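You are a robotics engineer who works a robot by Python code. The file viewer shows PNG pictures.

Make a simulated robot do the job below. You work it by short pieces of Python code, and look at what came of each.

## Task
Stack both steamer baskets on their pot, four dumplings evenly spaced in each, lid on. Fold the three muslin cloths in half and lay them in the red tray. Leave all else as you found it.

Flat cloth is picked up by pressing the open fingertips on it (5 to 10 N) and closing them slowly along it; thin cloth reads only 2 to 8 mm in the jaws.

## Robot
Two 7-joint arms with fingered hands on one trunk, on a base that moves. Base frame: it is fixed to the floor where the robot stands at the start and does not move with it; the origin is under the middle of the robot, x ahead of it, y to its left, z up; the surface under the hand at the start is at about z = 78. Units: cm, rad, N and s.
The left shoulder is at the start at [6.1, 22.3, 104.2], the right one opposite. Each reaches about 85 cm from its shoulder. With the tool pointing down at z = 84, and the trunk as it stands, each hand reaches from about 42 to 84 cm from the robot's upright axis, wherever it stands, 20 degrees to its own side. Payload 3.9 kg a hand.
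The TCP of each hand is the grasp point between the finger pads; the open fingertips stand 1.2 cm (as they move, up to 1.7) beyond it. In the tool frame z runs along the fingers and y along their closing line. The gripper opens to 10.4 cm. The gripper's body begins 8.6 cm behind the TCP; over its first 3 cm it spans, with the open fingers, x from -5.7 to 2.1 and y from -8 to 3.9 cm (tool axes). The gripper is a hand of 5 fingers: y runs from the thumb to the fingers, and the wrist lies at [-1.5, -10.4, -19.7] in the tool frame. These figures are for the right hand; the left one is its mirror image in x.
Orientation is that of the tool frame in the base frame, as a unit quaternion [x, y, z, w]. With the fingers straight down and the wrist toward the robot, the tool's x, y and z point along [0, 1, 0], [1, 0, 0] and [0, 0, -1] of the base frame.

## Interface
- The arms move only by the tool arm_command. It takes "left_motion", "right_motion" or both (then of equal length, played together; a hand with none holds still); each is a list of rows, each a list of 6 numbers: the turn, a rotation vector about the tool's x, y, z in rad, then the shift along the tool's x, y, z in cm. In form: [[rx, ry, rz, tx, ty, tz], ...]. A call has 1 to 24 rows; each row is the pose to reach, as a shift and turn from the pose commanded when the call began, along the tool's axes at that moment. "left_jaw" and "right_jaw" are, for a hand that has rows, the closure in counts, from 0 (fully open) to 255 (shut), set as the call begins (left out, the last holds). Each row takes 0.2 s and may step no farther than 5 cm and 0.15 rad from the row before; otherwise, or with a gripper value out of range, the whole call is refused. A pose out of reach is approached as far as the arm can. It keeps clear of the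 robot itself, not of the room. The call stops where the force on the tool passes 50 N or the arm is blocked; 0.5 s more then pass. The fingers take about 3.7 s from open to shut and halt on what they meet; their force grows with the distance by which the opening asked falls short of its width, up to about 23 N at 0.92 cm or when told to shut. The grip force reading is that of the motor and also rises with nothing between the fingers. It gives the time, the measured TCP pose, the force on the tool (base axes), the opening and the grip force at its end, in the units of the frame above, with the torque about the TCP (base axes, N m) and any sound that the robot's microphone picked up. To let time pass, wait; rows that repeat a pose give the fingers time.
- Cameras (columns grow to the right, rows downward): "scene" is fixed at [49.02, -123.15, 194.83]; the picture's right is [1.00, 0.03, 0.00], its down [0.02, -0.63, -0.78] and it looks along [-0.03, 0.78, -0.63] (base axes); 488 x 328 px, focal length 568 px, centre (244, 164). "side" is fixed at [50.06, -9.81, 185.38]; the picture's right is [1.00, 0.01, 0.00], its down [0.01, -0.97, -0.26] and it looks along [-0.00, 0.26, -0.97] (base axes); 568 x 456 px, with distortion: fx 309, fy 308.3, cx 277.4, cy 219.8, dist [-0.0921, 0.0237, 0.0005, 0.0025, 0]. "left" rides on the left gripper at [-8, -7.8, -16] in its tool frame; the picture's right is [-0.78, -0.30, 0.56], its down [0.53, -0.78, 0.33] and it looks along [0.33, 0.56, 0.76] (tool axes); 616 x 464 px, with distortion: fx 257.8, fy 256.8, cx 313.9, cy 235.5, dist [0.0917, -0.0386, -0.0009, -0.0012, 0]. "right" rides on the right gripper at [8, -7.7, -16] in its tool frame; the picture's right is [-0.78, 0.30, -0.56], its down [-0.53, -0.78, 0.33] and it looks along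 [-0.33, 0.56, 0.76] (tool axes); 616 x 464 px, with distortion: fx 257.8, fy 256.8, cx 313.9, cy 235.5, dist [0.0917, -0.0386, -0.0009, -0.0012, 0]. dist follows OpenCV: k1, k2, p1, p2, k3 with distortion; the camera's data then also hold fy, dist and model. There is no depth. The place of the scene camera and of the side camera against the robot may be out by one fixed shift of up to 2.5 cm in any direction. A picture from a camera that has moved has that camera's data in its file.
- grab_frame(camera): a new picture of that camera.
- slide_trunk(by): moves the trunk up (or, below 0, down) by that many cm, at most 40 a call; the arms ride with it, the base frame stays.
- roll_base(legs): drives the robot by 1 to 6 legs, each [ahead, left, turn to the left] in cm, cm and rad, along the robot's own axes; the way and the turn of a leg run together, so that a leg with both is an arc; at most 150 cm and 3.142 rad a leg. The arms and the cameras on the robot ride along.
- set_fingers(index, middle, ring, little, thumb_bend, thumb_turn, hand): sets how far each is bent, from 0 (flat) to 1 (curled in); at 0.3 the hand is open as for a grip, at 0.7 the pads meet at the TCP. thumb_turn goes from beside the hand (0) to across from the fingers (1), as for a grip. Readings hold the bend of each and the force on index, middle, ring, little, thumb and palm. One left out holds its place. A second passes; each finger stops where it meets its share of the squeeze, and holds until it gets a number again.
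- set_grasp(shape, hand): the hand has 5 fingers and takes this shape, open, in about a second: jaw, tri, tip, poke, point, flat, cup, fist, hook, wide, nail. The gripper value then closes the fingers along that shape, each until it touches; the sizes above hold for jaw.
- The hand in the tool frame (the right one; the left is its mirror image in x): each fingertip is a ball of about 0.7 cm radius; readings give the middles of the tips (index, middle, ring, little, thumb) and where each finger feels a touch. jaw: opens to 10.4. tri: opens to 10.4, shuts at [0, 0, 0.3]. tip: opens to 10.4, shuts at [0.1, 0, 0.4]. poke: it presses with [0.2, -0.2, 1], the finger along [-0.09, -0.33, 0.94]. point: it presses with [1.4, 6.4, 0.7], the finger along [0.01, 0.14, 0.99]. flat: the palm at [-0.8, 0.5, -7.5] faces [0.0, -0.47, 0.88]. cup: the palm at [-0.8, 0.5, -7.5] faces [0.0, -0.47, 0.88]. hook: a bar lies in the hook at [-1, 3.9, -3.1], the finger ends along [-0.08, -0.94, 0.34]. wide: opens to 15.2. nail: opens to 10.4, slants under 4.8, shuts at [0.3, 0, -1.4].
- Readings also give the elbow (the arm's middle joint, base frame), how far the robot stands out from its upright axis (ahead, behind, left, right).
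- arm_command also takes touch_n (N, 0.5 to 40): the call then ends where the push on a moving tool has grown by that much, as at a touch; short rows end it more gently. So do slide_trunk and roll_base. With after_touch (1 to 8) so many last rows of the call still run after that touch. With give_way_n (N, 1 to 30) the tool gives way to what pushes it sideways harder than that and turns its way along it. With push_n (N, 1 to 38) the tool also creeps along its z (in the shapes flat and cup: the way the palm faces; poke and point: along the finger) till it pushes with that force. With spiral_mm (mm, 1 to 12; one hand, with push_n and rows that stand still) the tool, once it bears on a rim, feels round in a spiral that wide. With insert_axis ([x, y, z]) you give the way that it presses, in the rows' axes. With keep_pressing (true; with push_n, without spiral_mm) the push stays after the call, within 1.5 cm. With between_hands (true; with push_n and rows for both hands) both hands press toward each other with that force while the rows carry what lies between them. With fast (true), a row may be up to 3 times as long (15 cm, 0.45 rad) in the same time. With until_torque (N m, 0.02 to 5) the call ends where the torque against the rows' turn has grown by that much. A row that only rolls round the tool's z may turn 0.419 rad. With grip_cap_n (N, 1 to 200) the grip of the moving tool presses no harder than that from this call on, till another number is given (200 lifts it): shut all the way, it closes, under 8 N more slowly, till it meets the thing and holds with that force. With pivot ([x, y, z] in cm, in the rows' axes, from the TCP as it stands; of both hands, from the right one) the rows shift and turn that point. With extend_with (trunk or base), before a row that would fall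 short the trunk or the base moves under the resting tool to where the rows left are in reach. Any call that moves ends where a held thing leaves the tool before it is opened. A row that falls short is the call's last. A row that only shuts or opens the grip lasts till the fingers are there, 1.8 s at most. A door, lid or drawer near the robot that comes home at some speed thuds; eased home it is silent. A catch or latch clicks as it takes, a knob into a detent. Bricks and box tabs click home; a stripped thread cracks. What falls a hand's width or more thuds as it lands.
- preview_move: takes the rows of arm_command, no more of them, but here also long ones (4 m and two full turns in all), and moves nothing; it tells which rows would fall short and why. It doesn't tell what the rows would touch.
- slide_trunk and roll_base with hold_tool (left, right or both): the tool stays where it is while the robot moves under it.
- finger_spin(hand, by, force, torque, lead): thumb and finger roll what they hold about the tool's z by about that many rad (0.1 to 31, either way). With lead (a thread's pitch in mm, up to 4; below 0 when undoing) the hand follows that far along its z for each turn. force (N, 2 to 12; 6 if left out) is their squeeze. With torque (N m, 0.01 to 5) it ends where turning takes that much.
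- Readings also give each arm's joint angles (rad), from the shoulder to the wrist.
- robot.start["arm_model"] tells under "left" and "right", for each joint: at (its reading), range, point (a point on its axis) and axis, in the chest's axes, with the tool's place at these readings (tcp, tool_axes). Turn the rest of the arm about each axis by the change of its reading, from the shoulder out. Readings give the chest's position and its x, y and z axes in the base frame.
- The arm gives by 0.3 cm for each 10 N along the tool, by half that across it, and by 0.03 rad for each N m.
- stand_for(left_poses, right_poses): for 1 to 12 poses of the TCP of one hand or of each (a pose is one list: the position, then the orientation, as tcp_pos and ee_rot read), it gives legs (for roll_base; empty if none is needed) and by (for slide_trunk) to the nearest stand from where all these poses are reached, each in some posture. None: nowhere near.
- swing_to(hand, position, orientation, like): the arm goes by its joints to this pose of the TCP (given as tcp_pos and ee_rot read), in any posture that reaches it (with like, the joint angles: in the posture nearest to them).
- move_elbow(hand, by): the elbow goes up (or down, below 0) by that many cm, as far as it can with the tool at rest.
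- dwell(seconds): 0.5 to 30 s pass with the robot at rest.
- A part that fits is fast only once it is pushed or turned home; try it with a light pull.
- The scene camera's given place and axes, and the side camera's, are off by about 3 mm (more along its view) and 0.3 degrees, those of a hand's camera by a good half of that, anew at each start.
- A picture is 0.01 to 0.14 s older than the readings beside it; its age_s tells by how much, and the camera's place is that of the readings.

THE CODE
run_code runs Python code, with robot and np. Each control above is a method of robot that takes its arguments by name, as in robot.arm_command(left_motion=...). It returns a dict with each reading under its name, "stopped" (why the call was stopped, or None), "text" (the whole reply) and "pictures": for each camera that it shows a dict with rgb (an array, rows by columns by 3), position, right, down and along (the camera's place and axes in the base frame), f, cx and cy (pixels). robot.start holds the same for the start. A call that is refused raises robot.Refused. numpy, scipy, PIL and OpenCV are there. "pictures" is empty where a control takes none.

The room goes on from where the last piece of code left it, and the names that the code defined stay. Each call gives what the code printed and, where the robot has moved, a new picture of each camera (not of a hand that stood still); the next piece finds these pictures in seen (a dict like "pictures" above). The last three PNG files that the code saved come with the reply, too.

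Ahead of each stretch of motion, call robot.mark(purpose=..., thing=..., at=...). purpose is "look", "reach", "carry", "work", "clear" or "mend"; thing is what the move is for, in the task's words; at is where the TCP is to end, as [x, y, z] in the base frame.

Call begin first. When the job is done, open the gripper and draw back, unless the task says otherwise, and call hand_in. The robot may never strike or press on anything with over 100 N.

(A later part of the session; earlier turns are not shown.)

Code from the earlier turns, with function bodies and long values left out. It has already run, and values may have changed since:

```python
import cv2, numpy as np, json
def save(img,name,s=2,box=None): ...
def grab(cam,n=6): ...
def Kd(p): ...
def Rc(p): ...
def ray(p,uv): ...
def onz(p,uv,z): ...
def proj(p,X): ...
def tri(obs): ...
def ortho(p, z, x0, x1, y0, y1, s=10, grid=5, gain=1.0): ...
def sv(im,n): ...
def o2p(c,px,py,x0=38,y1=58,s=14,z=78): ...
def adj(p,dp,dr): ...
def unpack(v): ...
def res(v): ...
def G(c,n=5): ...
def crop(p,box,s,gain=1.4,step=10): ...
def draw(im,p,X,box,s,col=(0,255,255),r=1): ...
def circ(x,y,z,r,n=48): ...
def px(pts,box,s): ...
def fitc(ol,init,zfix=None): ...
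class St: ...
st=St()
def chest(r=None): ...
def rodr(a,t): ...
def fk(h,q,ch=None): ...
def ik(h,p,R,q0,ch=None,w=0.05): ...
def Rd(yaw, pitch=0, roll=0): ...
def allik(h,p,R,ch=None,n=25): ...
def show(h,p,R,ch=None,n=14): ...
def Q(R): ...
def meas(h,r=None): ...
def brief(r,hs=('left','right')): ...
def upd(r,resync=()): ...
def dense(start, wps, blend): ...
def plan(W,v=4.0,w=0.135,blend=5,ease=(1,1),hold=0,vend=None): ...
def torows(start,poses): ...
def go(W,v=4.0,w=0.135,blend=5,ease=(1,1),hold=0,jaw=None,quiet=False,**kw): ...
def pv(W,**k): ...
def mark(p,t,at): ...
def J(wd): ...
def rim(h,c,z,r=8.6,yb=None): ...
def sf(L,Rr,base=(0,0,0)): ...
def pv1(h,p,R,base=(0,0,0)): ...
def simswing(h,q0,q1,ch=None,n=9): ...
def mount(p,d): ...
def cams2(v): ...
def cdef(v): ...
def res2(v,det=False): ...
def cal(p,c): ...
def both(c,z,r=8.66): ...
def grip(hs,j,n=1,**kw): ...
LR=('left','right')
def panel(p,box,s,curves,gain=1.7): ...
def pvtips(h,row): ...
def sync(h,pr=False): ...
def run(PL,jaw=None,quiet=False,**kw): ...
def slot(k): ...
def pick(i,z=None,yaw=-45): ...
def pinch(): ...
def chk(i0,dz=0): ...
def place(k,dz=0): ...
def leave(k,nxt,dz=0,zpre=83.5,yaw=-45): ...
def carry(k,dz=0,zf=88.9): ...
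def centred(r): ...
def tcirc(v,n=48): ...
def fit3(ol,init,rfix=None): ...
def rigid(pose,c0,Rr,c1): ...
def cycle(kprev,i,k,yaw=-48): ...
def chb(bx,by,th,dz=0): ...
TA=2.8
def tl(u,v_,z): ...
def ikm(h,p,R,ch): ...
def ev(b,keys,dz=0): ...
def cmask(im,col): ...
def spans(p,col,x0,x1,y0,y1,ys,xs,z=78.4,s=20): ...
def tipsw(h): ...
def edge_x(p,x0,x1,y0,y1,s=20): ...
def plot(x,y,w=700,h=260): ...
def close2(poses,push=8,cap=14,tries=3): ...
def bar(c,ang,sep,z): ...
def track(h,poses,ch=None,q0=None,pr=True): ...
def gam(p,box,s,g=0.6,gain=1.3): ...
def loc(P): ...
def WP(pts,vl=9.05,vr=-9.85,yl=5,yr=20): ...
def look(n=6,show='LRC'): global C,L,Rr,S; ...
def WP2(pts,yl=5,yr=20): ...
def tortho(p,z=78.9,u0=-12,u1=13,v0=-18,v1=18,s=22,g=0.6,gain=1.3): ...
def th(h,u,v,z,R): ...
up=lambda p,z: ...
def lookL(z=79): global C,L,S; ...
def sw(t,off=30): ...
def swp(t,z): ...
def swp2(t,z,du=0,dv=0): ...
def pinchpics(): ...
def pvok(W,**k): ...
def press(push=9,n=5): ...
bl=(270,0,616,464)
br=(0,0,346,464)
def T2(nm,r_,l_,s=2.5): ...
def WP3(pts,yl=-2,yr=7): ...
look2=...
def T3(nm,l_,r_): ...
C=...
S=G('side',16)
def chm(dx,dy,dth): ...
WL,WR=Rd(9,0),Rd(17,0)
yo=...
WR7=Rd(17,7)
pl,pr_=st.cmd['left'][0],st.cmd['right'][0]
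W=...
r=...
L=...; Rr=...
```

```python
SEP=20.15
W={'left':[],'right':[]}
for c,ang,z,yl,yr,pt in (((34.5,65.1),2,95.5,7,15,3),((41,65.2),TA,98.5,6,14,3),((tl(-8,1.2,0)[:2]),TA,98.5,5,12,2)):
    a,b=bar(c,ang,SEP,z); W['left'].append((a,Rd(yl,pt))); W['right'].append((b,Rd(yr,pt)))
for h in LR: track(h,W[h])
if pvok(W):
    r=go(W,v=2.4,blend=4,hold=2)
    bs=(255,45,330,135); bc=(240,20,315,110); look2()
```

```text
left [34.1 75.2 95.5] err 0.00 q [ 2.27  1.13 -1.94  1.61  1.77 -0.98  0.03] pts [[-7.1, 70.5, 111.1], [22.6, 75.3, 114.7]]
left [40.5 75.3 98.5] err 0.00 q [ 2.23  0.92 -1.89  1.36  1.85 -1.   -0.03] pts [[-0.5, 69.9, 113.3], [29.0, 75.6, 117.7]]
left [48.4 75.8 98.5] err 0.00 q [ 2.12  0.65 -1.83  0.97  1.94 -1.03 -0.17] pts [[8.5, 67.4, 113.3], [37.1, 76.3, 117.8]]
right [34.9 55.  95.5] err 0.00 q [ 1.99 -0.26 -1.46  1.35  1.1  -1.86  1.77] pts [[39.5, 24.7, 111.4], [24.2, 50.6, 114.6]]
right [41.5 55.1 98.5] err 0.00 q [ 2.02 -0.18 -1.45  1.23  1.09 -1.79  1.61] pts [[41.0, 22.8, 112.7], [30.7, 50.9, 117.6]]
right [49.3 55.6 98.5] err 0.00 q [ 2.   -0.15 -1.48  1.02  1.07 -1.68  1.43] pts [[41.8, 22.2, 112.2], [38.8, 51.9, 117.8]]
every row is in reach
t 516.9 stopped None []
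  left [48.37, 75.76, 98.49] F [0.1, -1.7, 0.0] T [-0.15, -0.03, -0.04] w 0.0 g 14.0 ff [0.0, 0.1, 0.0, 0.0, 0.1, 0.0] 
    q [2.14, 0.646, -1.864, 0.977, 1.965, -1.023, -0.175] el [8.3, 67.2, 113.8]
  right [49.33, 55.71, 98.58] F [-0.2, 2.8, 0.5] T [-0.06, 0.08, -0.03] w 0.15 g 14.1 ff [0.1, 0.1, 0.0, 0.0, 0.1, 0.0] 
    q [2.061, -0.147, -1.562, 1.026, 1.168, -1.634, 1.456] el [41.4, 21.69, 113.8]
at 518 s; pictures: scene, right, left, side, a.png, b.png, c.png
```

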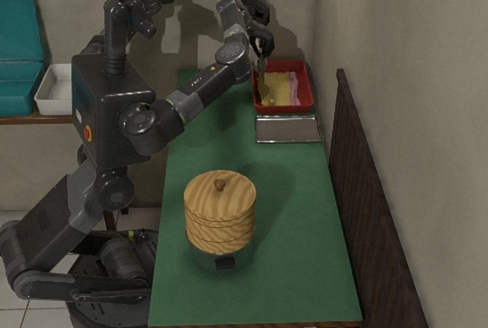

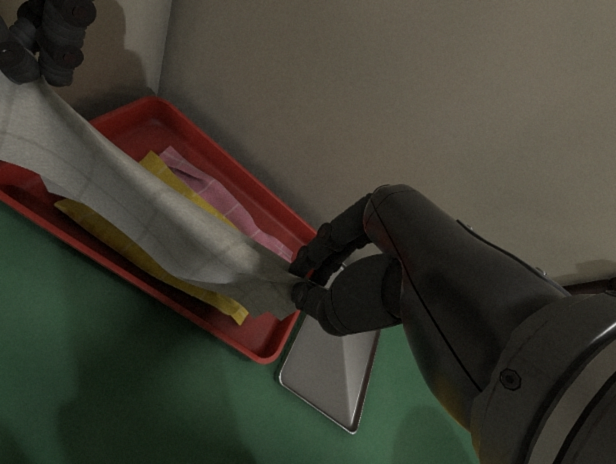

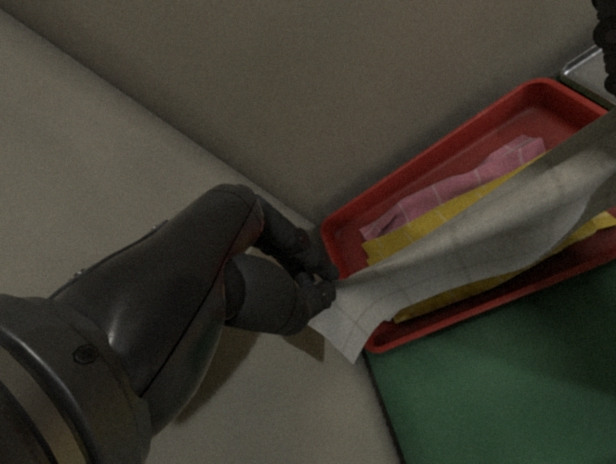

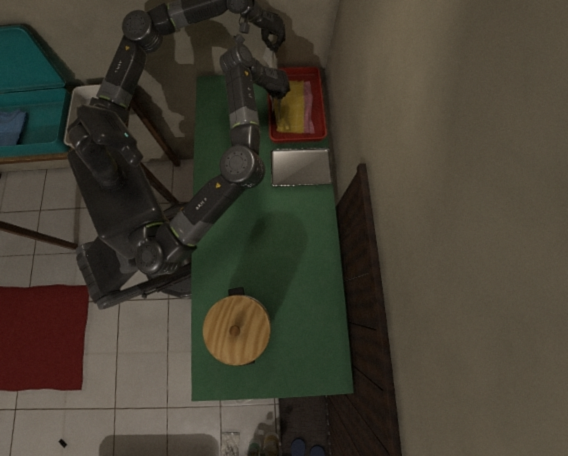

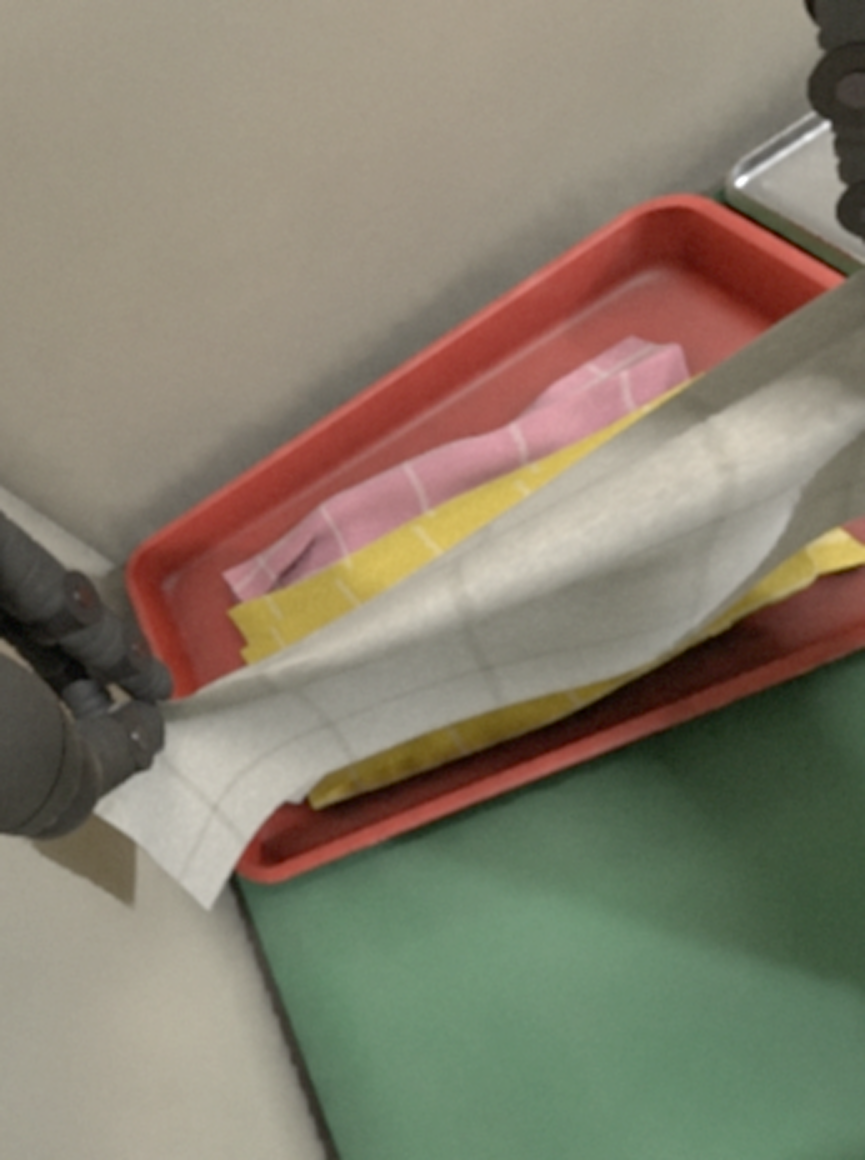

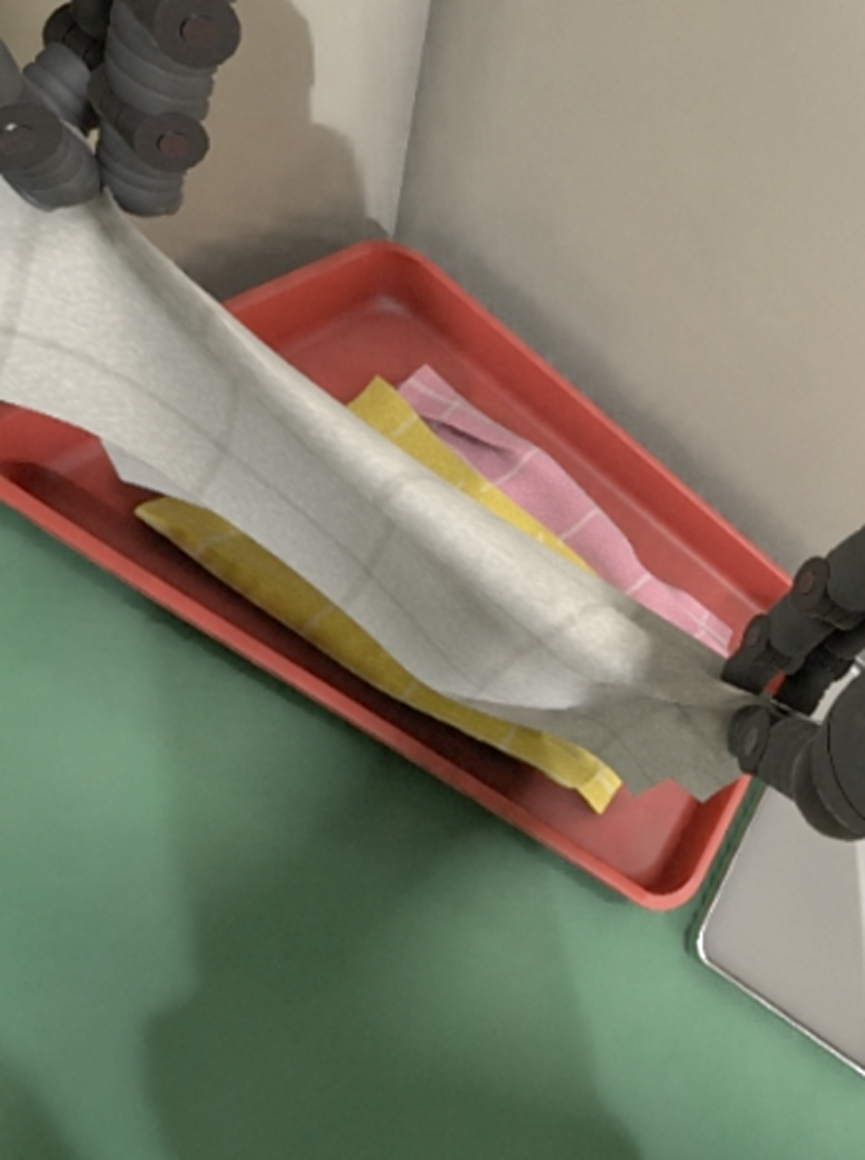

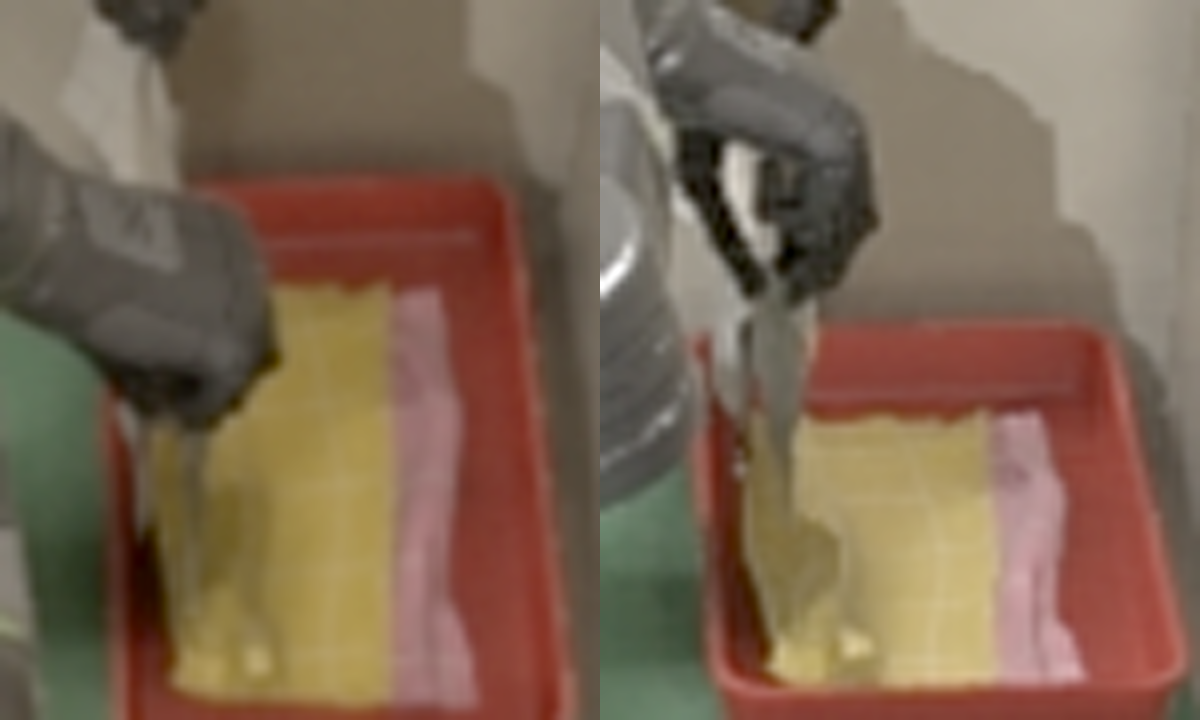

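```python
print(loc([st.cmd['left'][0],st.cmd['right'][0]]))
T2('farL',(120,482),(298,803)); T2('near+5',(203,500),(355,760)); T2('near0',(340,608),(500,705)); T2('near-5',(470,698),(675,655))
X,e=tri([(S,px((195,620),bs,8)),(C,px((190,560),bc,8)),(Rr,px((702,802),br,2.5))]); print('farR',loc(X),e)
X,e=tri([(S,px((143,540),bs,8)),(C,px((140,472),bc,8)),(Rr,px((632,797),br,2.5))]); print('nearR',loc(X),e)
X,e=tri([(S,px((62,110),bs,8)),(L,px((210,910),bl,2.5))]); print('nearL',loc(X),e)
T2('yel loop0',(305,630),(572,700)); T2('yel loop+5',(200,550),(455,742))
sv(gam(Rr,(0,100,330,340),4,1,2.0),'b.png'); sv(gam(L,(290,130,616,380),4,1,2.0),'a.png')
```

```text
[[-8.  11.3 98.5]
 [-8.  -8.9 98.5]]
farL [[-8.9 11.7 83.8]] 0.5
near+5 [[-9.7  7.5 89.6]] 0.1
near0 [[-10.    2.6  89.8]] 0.8
near-5 [[-10.2  -2.2  89.3]] 3.6
farR [[ -7.2 -12.7  86.9]] [array([-0.1,  1.1]), array([ 0.5, -1. ]), array([-1.8,  0.3])]
nearR [[-9.4 -9.4 89.1]] [array([-0.2, -0. ]), array([ 0.3, -0. ]), array([-0.2,  0.5])]
nearL [[-12.5  14.8  89.6]] [array([ 0.1, -0.1]), array([0.5, 0.6])]
yel loop0 [[-12.4   1.4  95.9]] 7.0
yel loop+5 [[-12.3   4.   96.2]] 7.3
at 518 s; pictures: b.png, a.png
```

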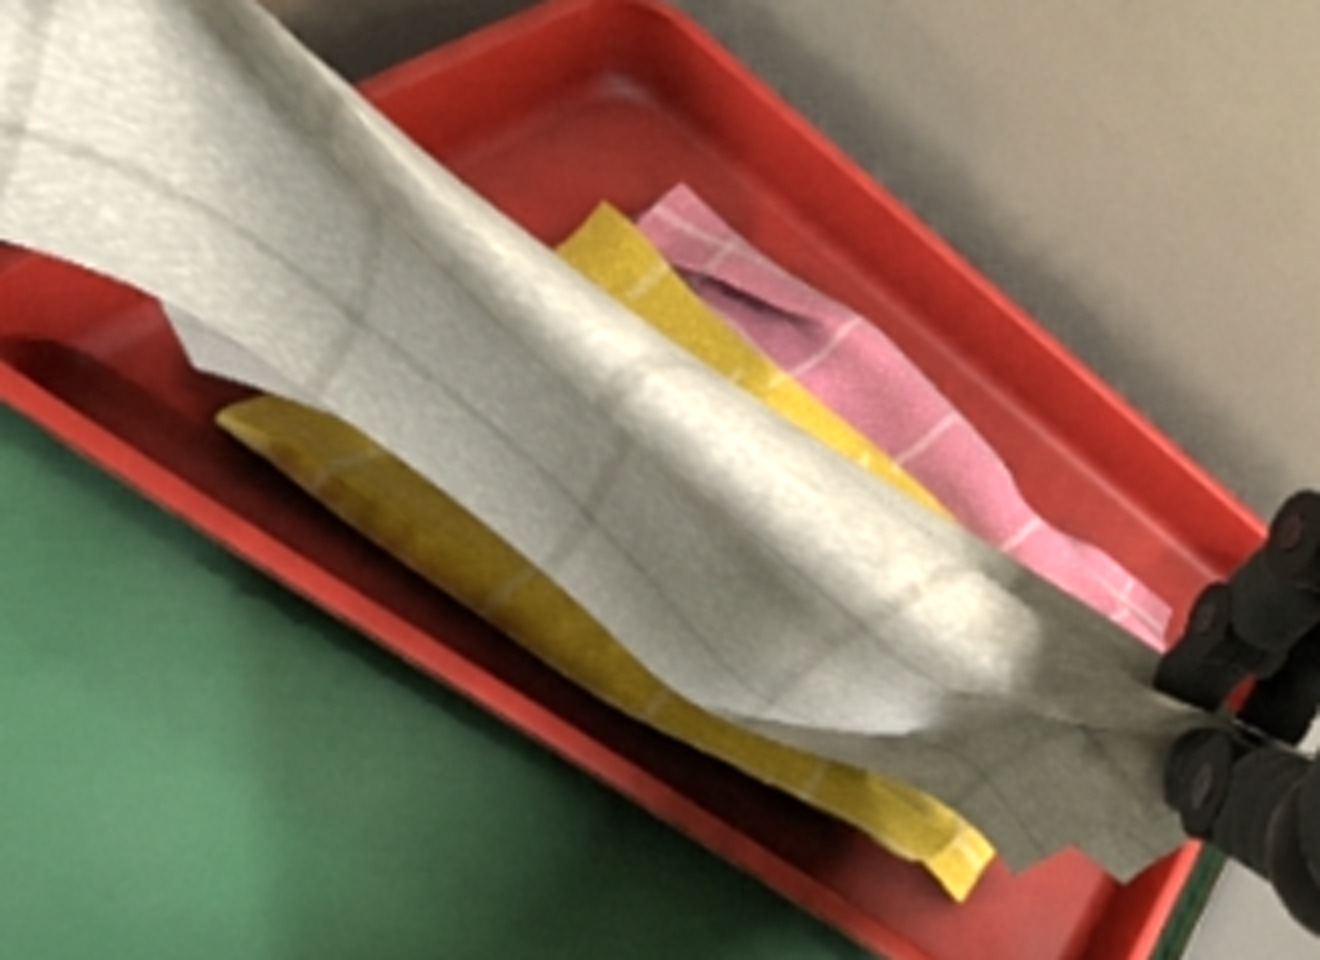

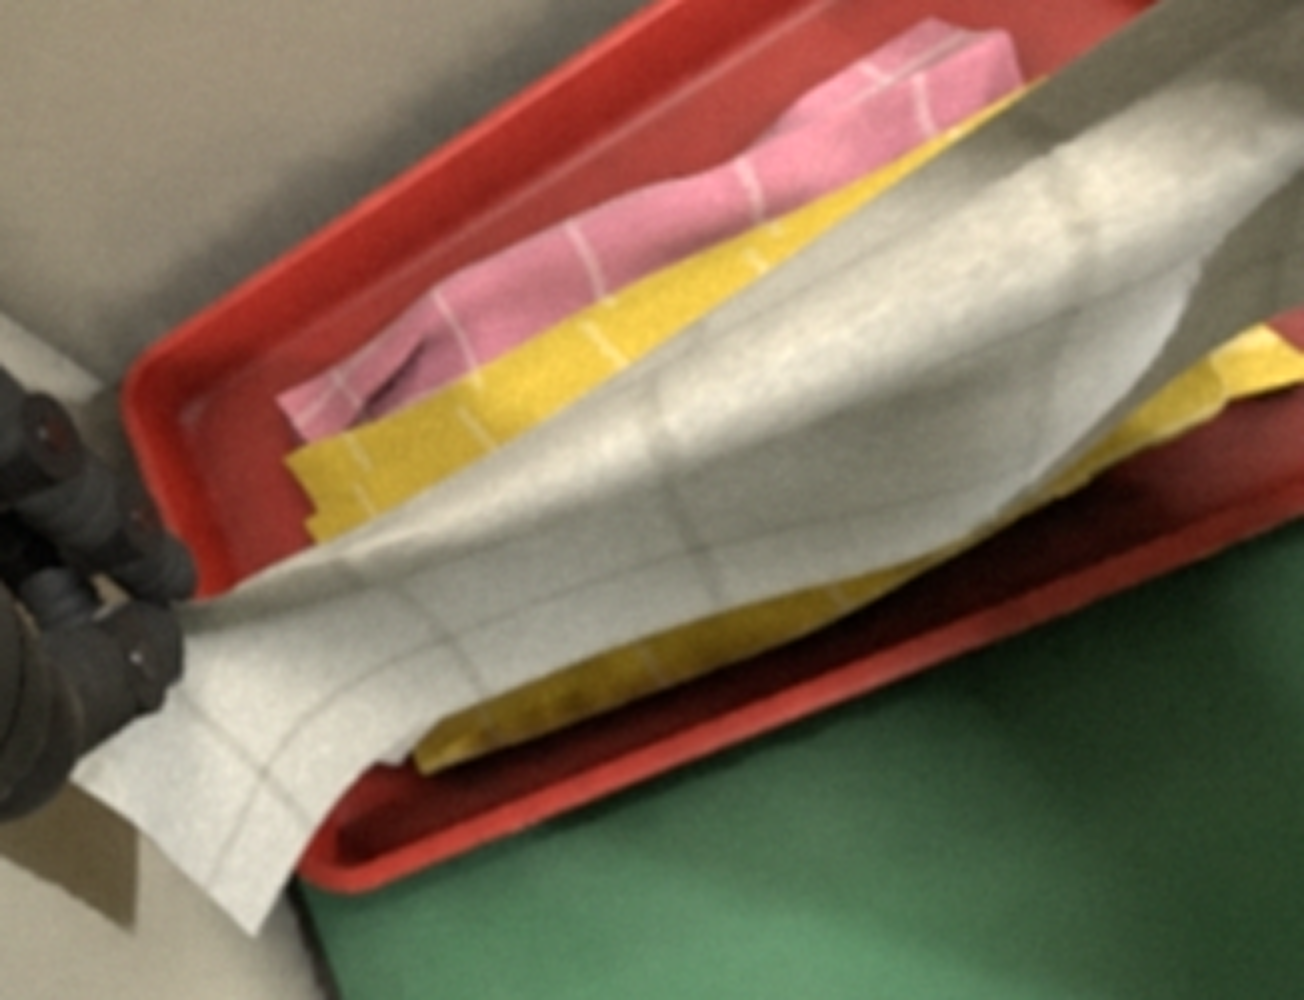

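```python
look2()
for h in LR: print(h, loc(st.cmd[h][0]))
```

```text
left [[-8.  11.3 98.5]]
right [[-8.  -8.9 98.5]]
at 518 s; pictures: a.png, b.png, c.png
```

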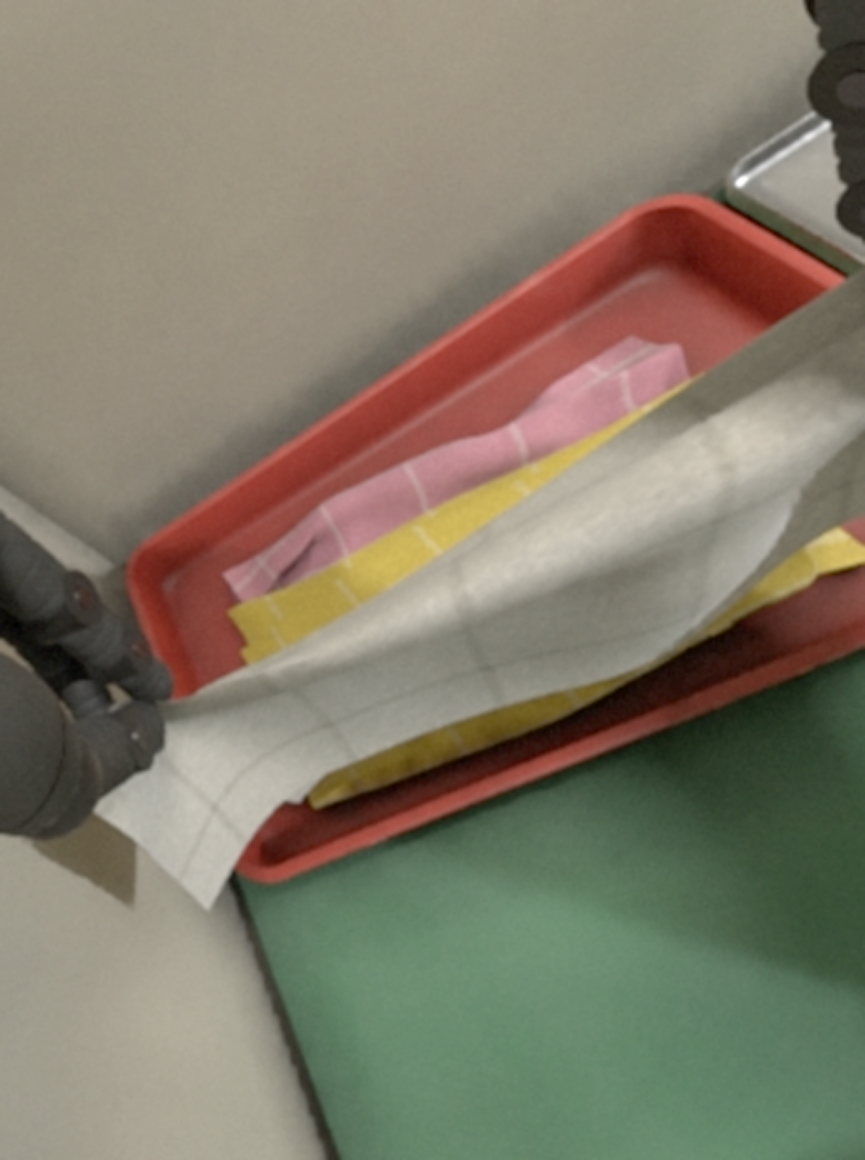

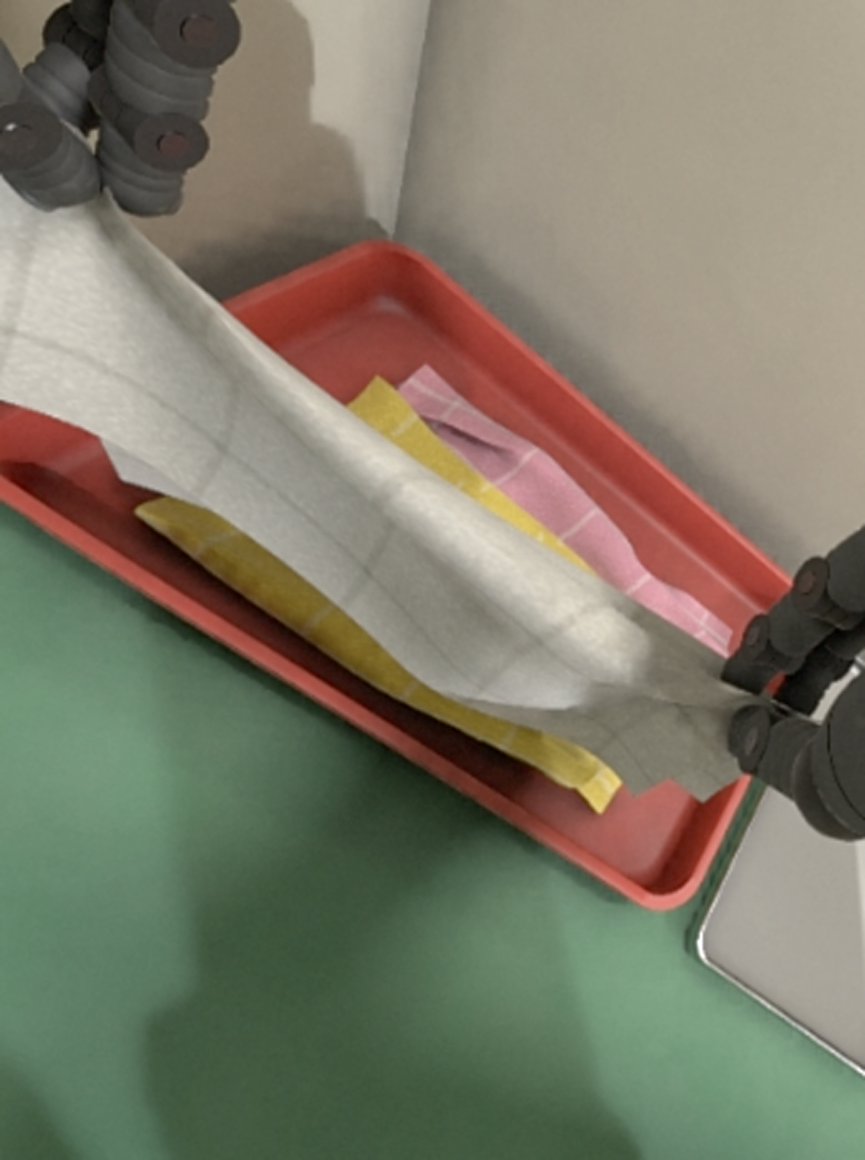

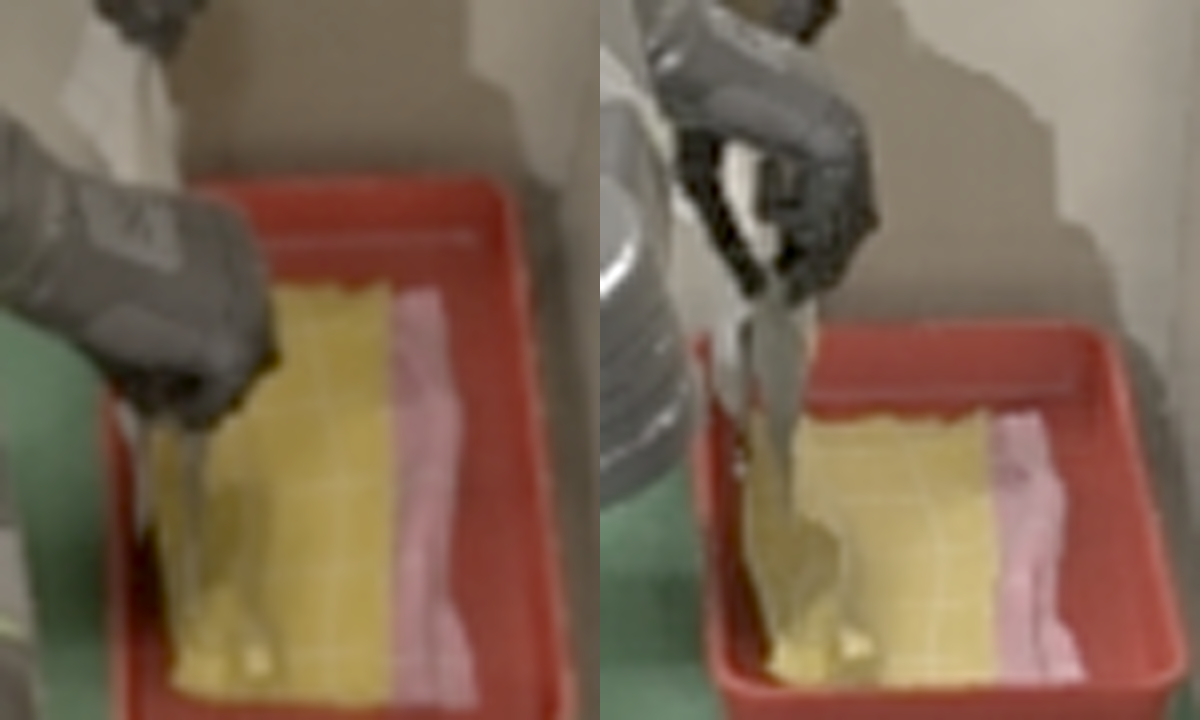

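```python
W=WP3([((-6.9,9.7,96.0),(-8.1,-9.7,93.5),2),((-5.4,9.6,94.7),(-6.4,-9.8,92.3),3)],yl=5,yr=12)
if pvok(W):
    mark('carry','white muslin cloth',tl(-5.4,9.6,94.7))
    go(W,v=1.2,blend=2)
    look2()
```

```text
every row is in reach
t 519.8 stopped None []
  left [51.05, 74.23, 94.72] F [-0.2, 0.6, 0.0] T [-0.11, -0.02, -0.05] w 0.0 g 13.8 ff [0.0, 0.0, 0.0, 0.0, 0.0, 0.0] 
    q [2.068, 0.604, -1.868, 0.988, 1.923, -0.927, -0.126] el [10.0, 66.8, 112.2]
  right [50.95, 54.76, 92.29] F [0.1, 0.3, 0.5] T [-0.04, 0.09, 0.0] w 0.15 g 13.9 ff [0.0, 0.0, 0.0, 0.0, 0.0, 0.0] 
    q [1.97, -0.084, -1.641, 1.133, 1.11, -1.562, 1.539] el [43.4, 20.5, 110.9]
at 520 s; pictures: scene, right, left, side, a.png, b.png, c.png
```

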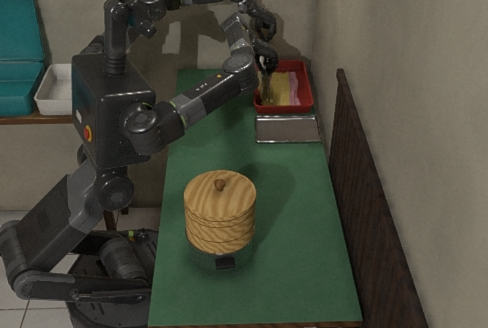

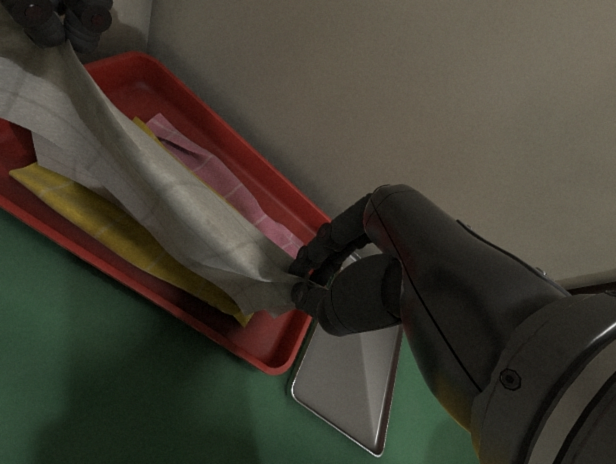

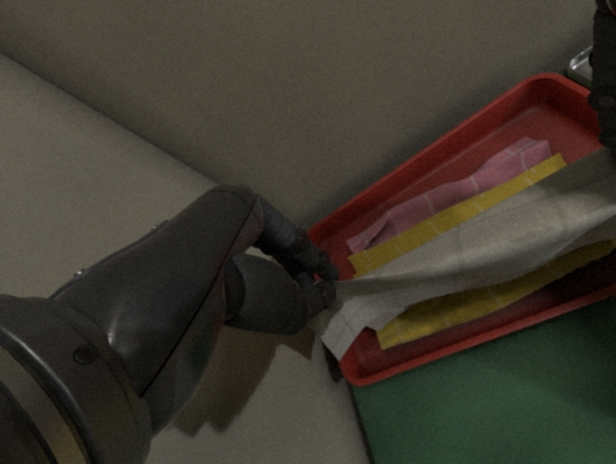

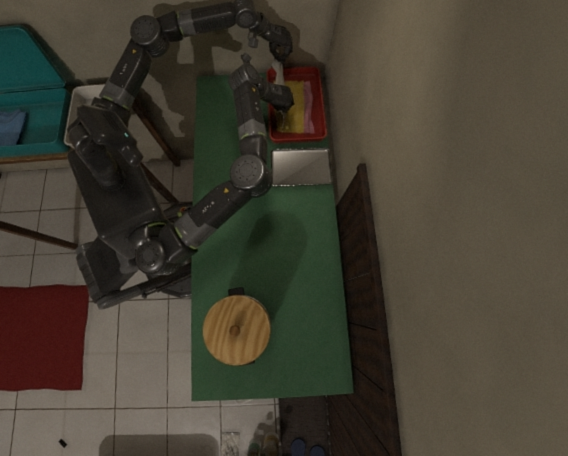

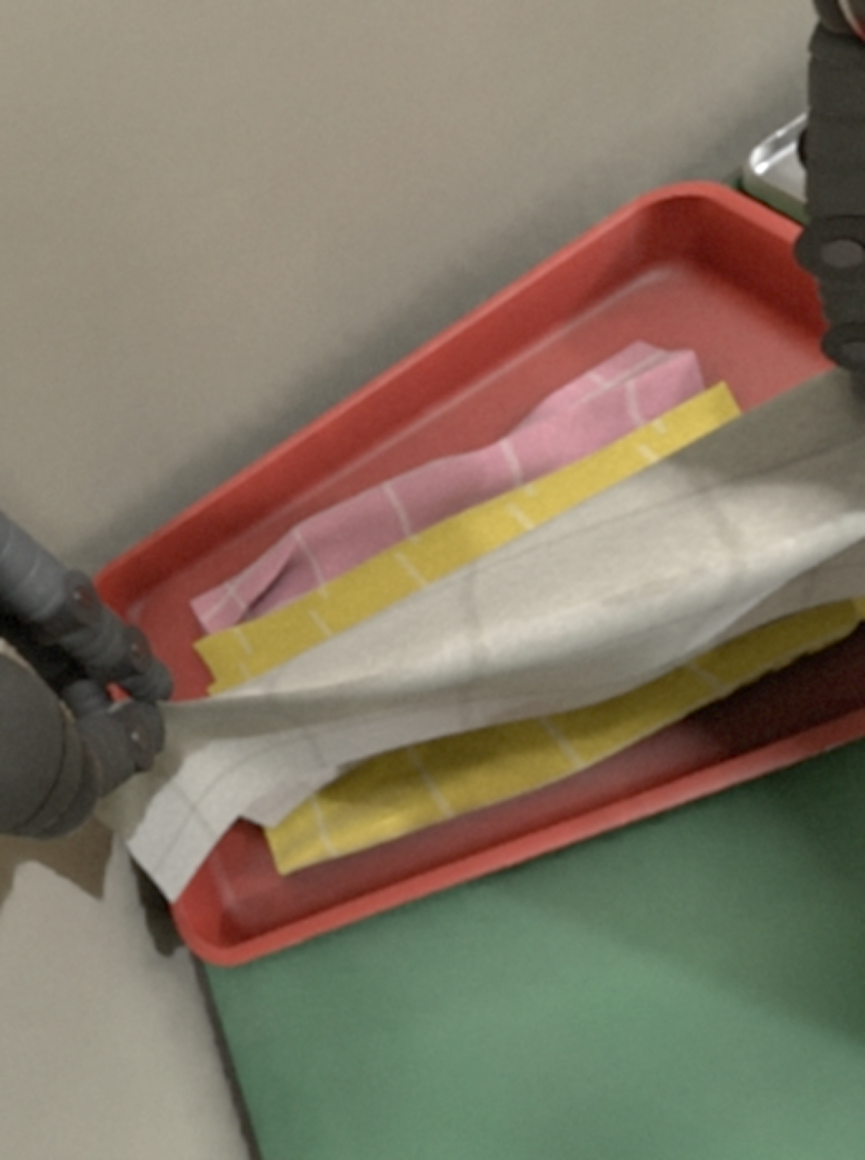

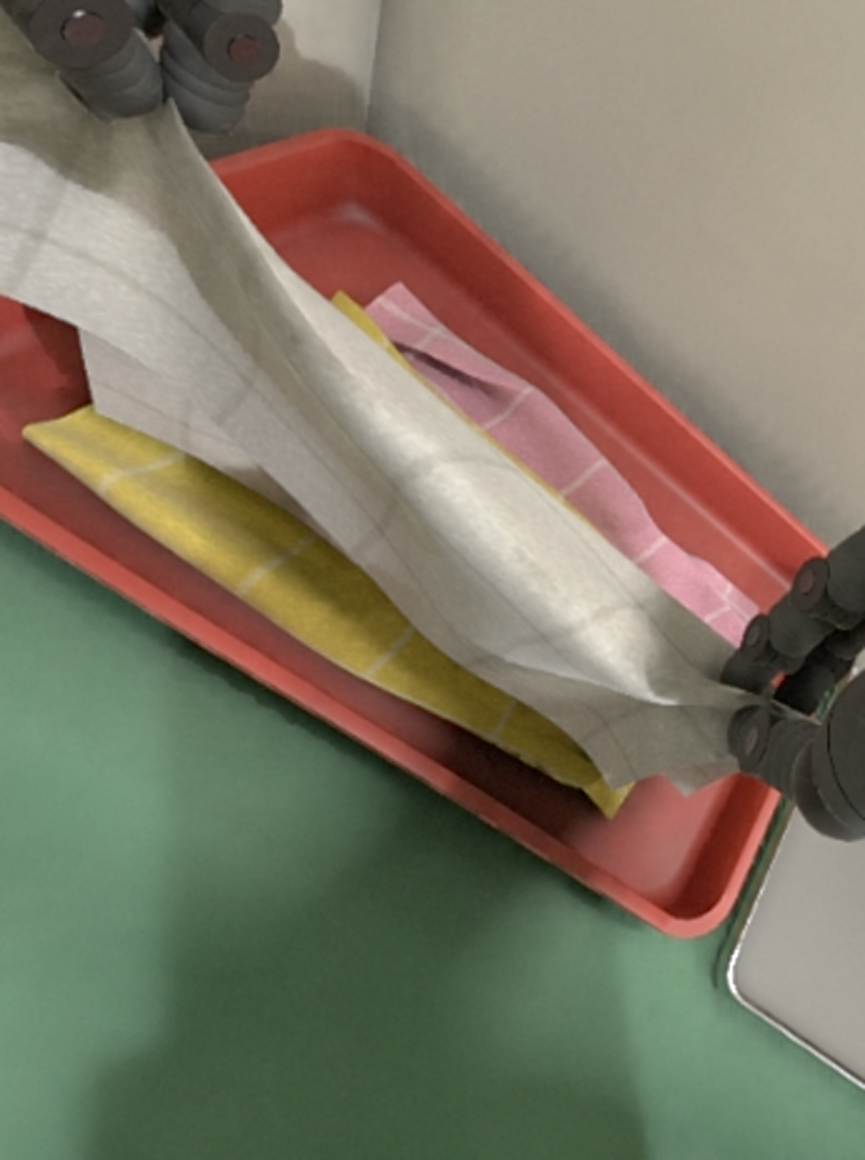

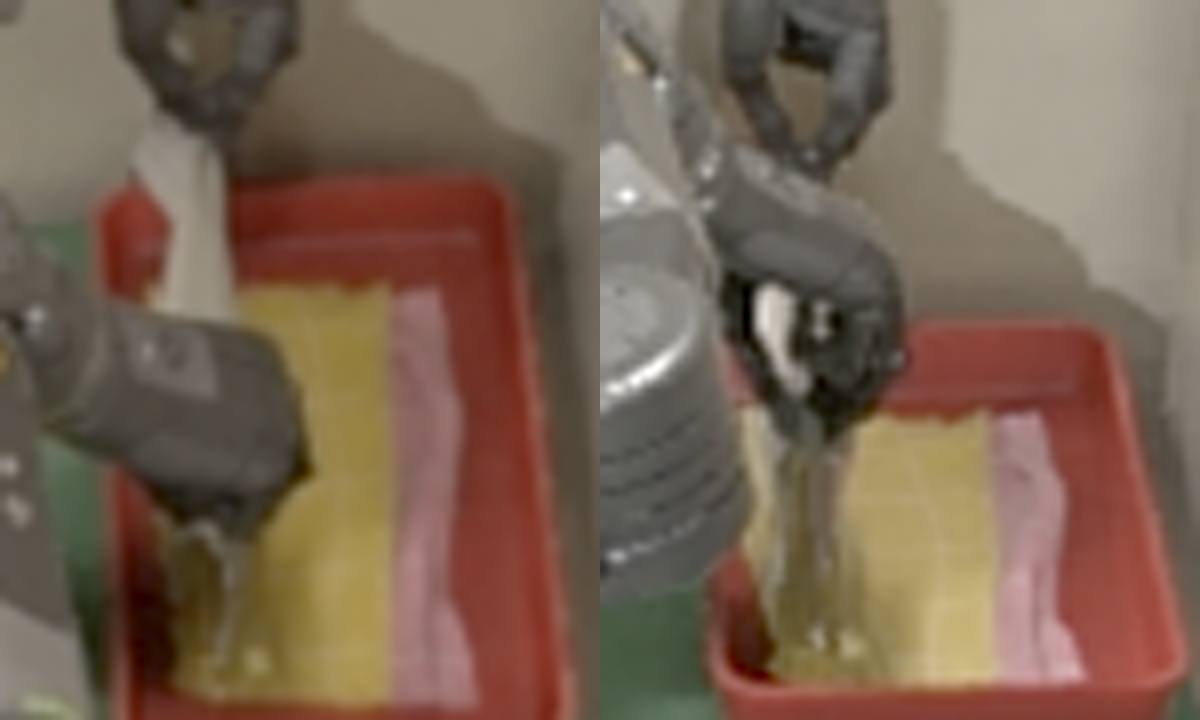

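```python
print(bl,br)
T2('far-left',(97,413),(272,826))
print('far-left on z80.8',loc(onz(Rr,px((97,413),br,2.5),80.8)),loc(onz(L,px((272,826),bl,2.5),80.8)))
for z in (80,81,82,83,84): print(z,'nearR',loc(onz(Rr,px((614,786),br,2.5),z)),'farR',loc(onz(Rr,px((688,796),br,2.5),z)),'nearL',loc(onz(L,px((175,902),bl,2.5),z+3)))
sv(gam(L,(420,120,616,330),5,0.7,1.8),'a.png'); sv(gam(Rr,(0,60,340,340),3.5,0.7,1.8),'b.png')
sv(np.hstack([gam(S,(265,95,310,140),14),gam(C,(250,70,295,115),14)]),'c.png')
```

```text
(270, 0, 616, 464) (0, 0, 346, 464)
far-left [[-6.6 11.7 80.1]] 0.8
far-left on z80.8 [[-6.9 11.4 80.8]] [[-6.7 11.5 80.8]]
80 nearR [[ -6.8 -10.3  80. ]] farR [[ -5.2 -13.5  80. ]] nearL [[-8.5 16.1 83. ]]
81 nearR [[ -7.1 -10.   81. ]] farR [[ -5.6 -13.1  81. ]] nearL [[-8.7 15.5 84. ]]
82 nearR [[-7.5 -9.8 82. ]] farR [[ -6.  -12.7  82. ]] nearL [[-8.9 15.  85. ]]
83 nearR [[-7.8 -9.5 83. ]] farR [[ -6.4 -12.4  83. ]] nearL [[-9.1 14.4 86. ]]
84 nearR [[-8.1 -9.3 84. ]] farR [[ -6.8 -12.   84. ]] nearL [[-9.2 13.9 87. ]]
at 520 s; pictures: a.png, b.png, c.png
```

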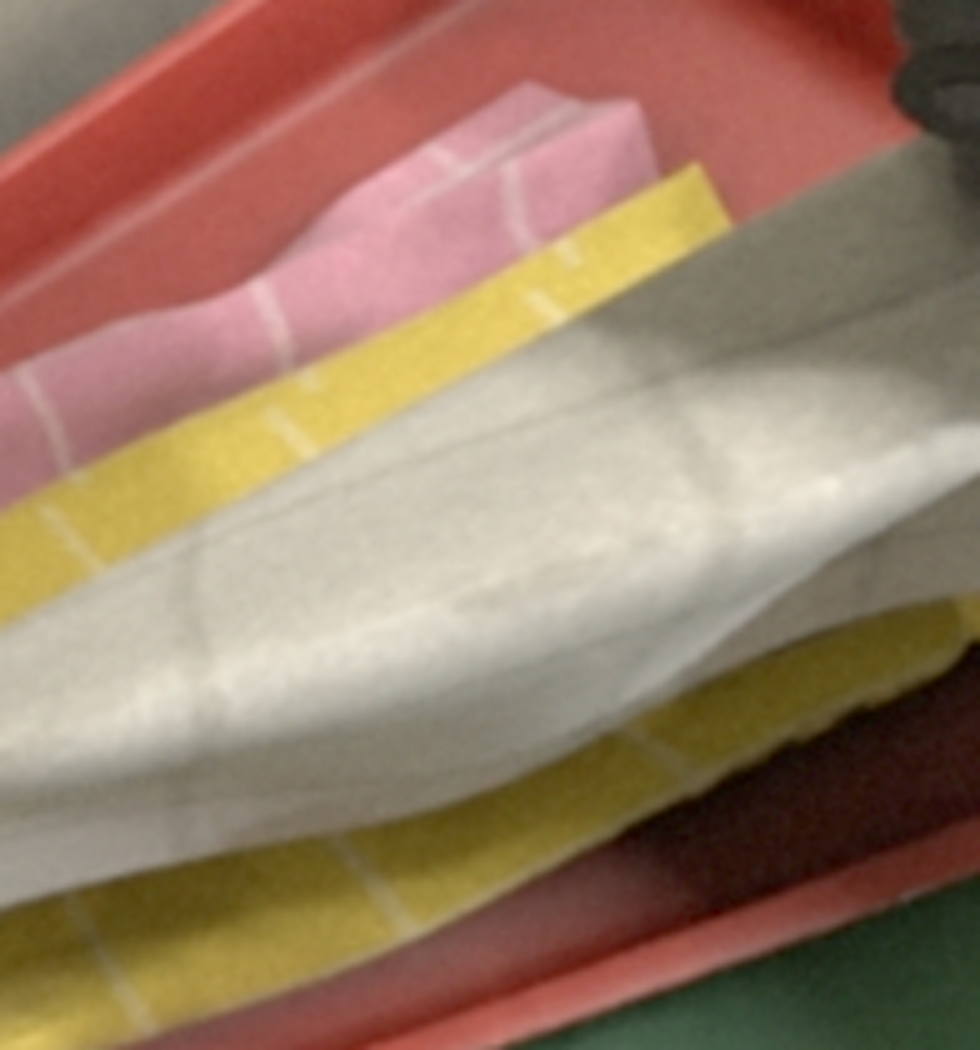

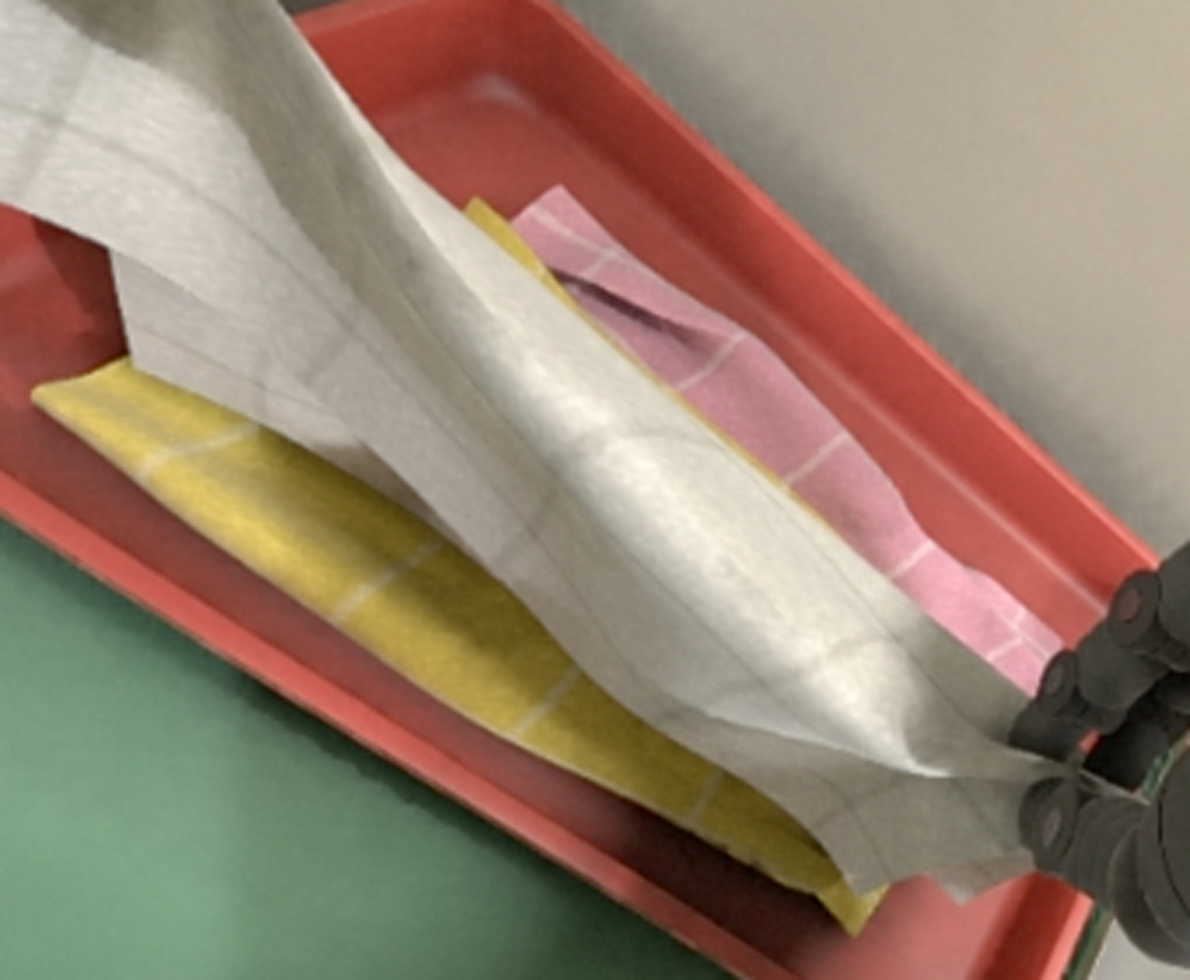

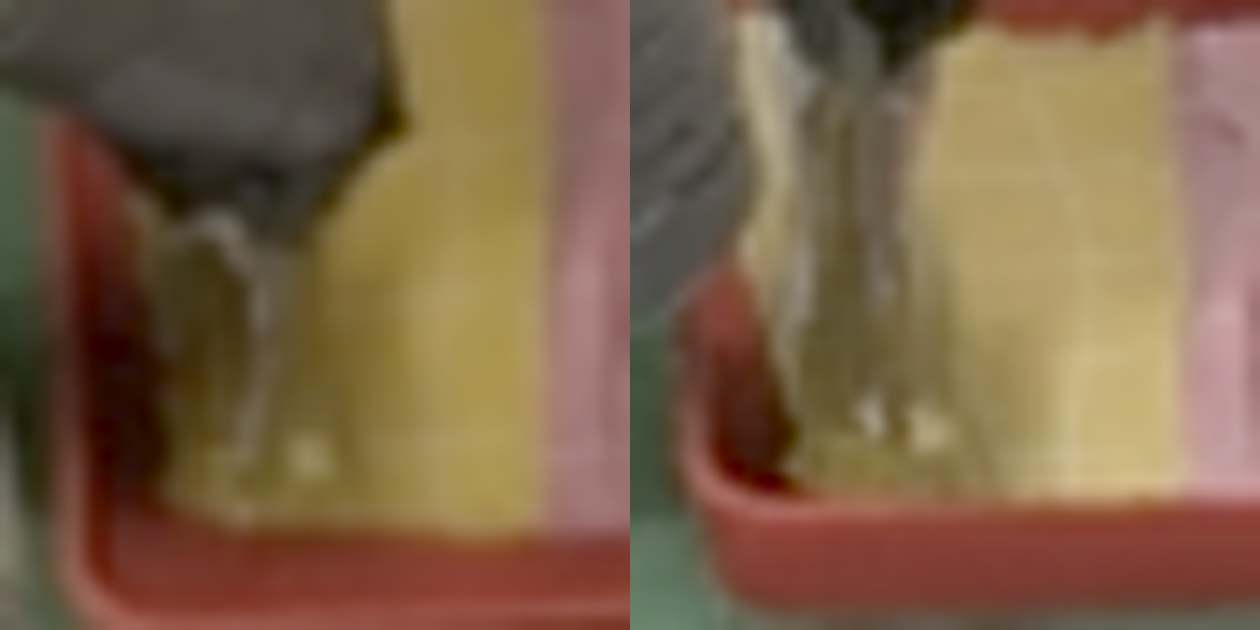

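```python
W=WP3([((-3.8,9.1,92.6),(-4.7,-10.4,91.9),3),((-2.8,7.9,90.7),(-3.7,-11.7,90.7),4)],yl=5,yr=12)
if pvok(W):
    go(W,v=0.9,blend=2)
    bs=(262,70,322,145); bc=(245,45,305,120)
    look2()
```

```text
every row is in reach
t 522.4 stopped None []
  left [53.7, 72.66, 90.68] F [-0.2, 0.7, 0.1] T [-0.14, -0.02, -0.07] w 0.0 g 14.2 ff [0.1, 0.0, 0.1, 0.0, 0.1, 0.1] 
    q [2.007, 0.546, -1.904, 0.967, 1.929, -0.82, -0.101] el [12.1, 66.2, 110.6]
  right [53.82, 53.04, 90.69] F [-0.1, 0.5, 0.6] T [-0.04, 0.06, -0.02] w 0.15 g 14.0 ff [0.1, 0.0, 0.0, 0.0, 0.0, 0.0] 
    q [1.915, -0.007, -1.618, 1.189, 1.023, -1.552, 1.525] el [45.3, 18.7, 109.1]
at 523 s; pictures: scene, right, left, side, a.png, b.png, c.png
```

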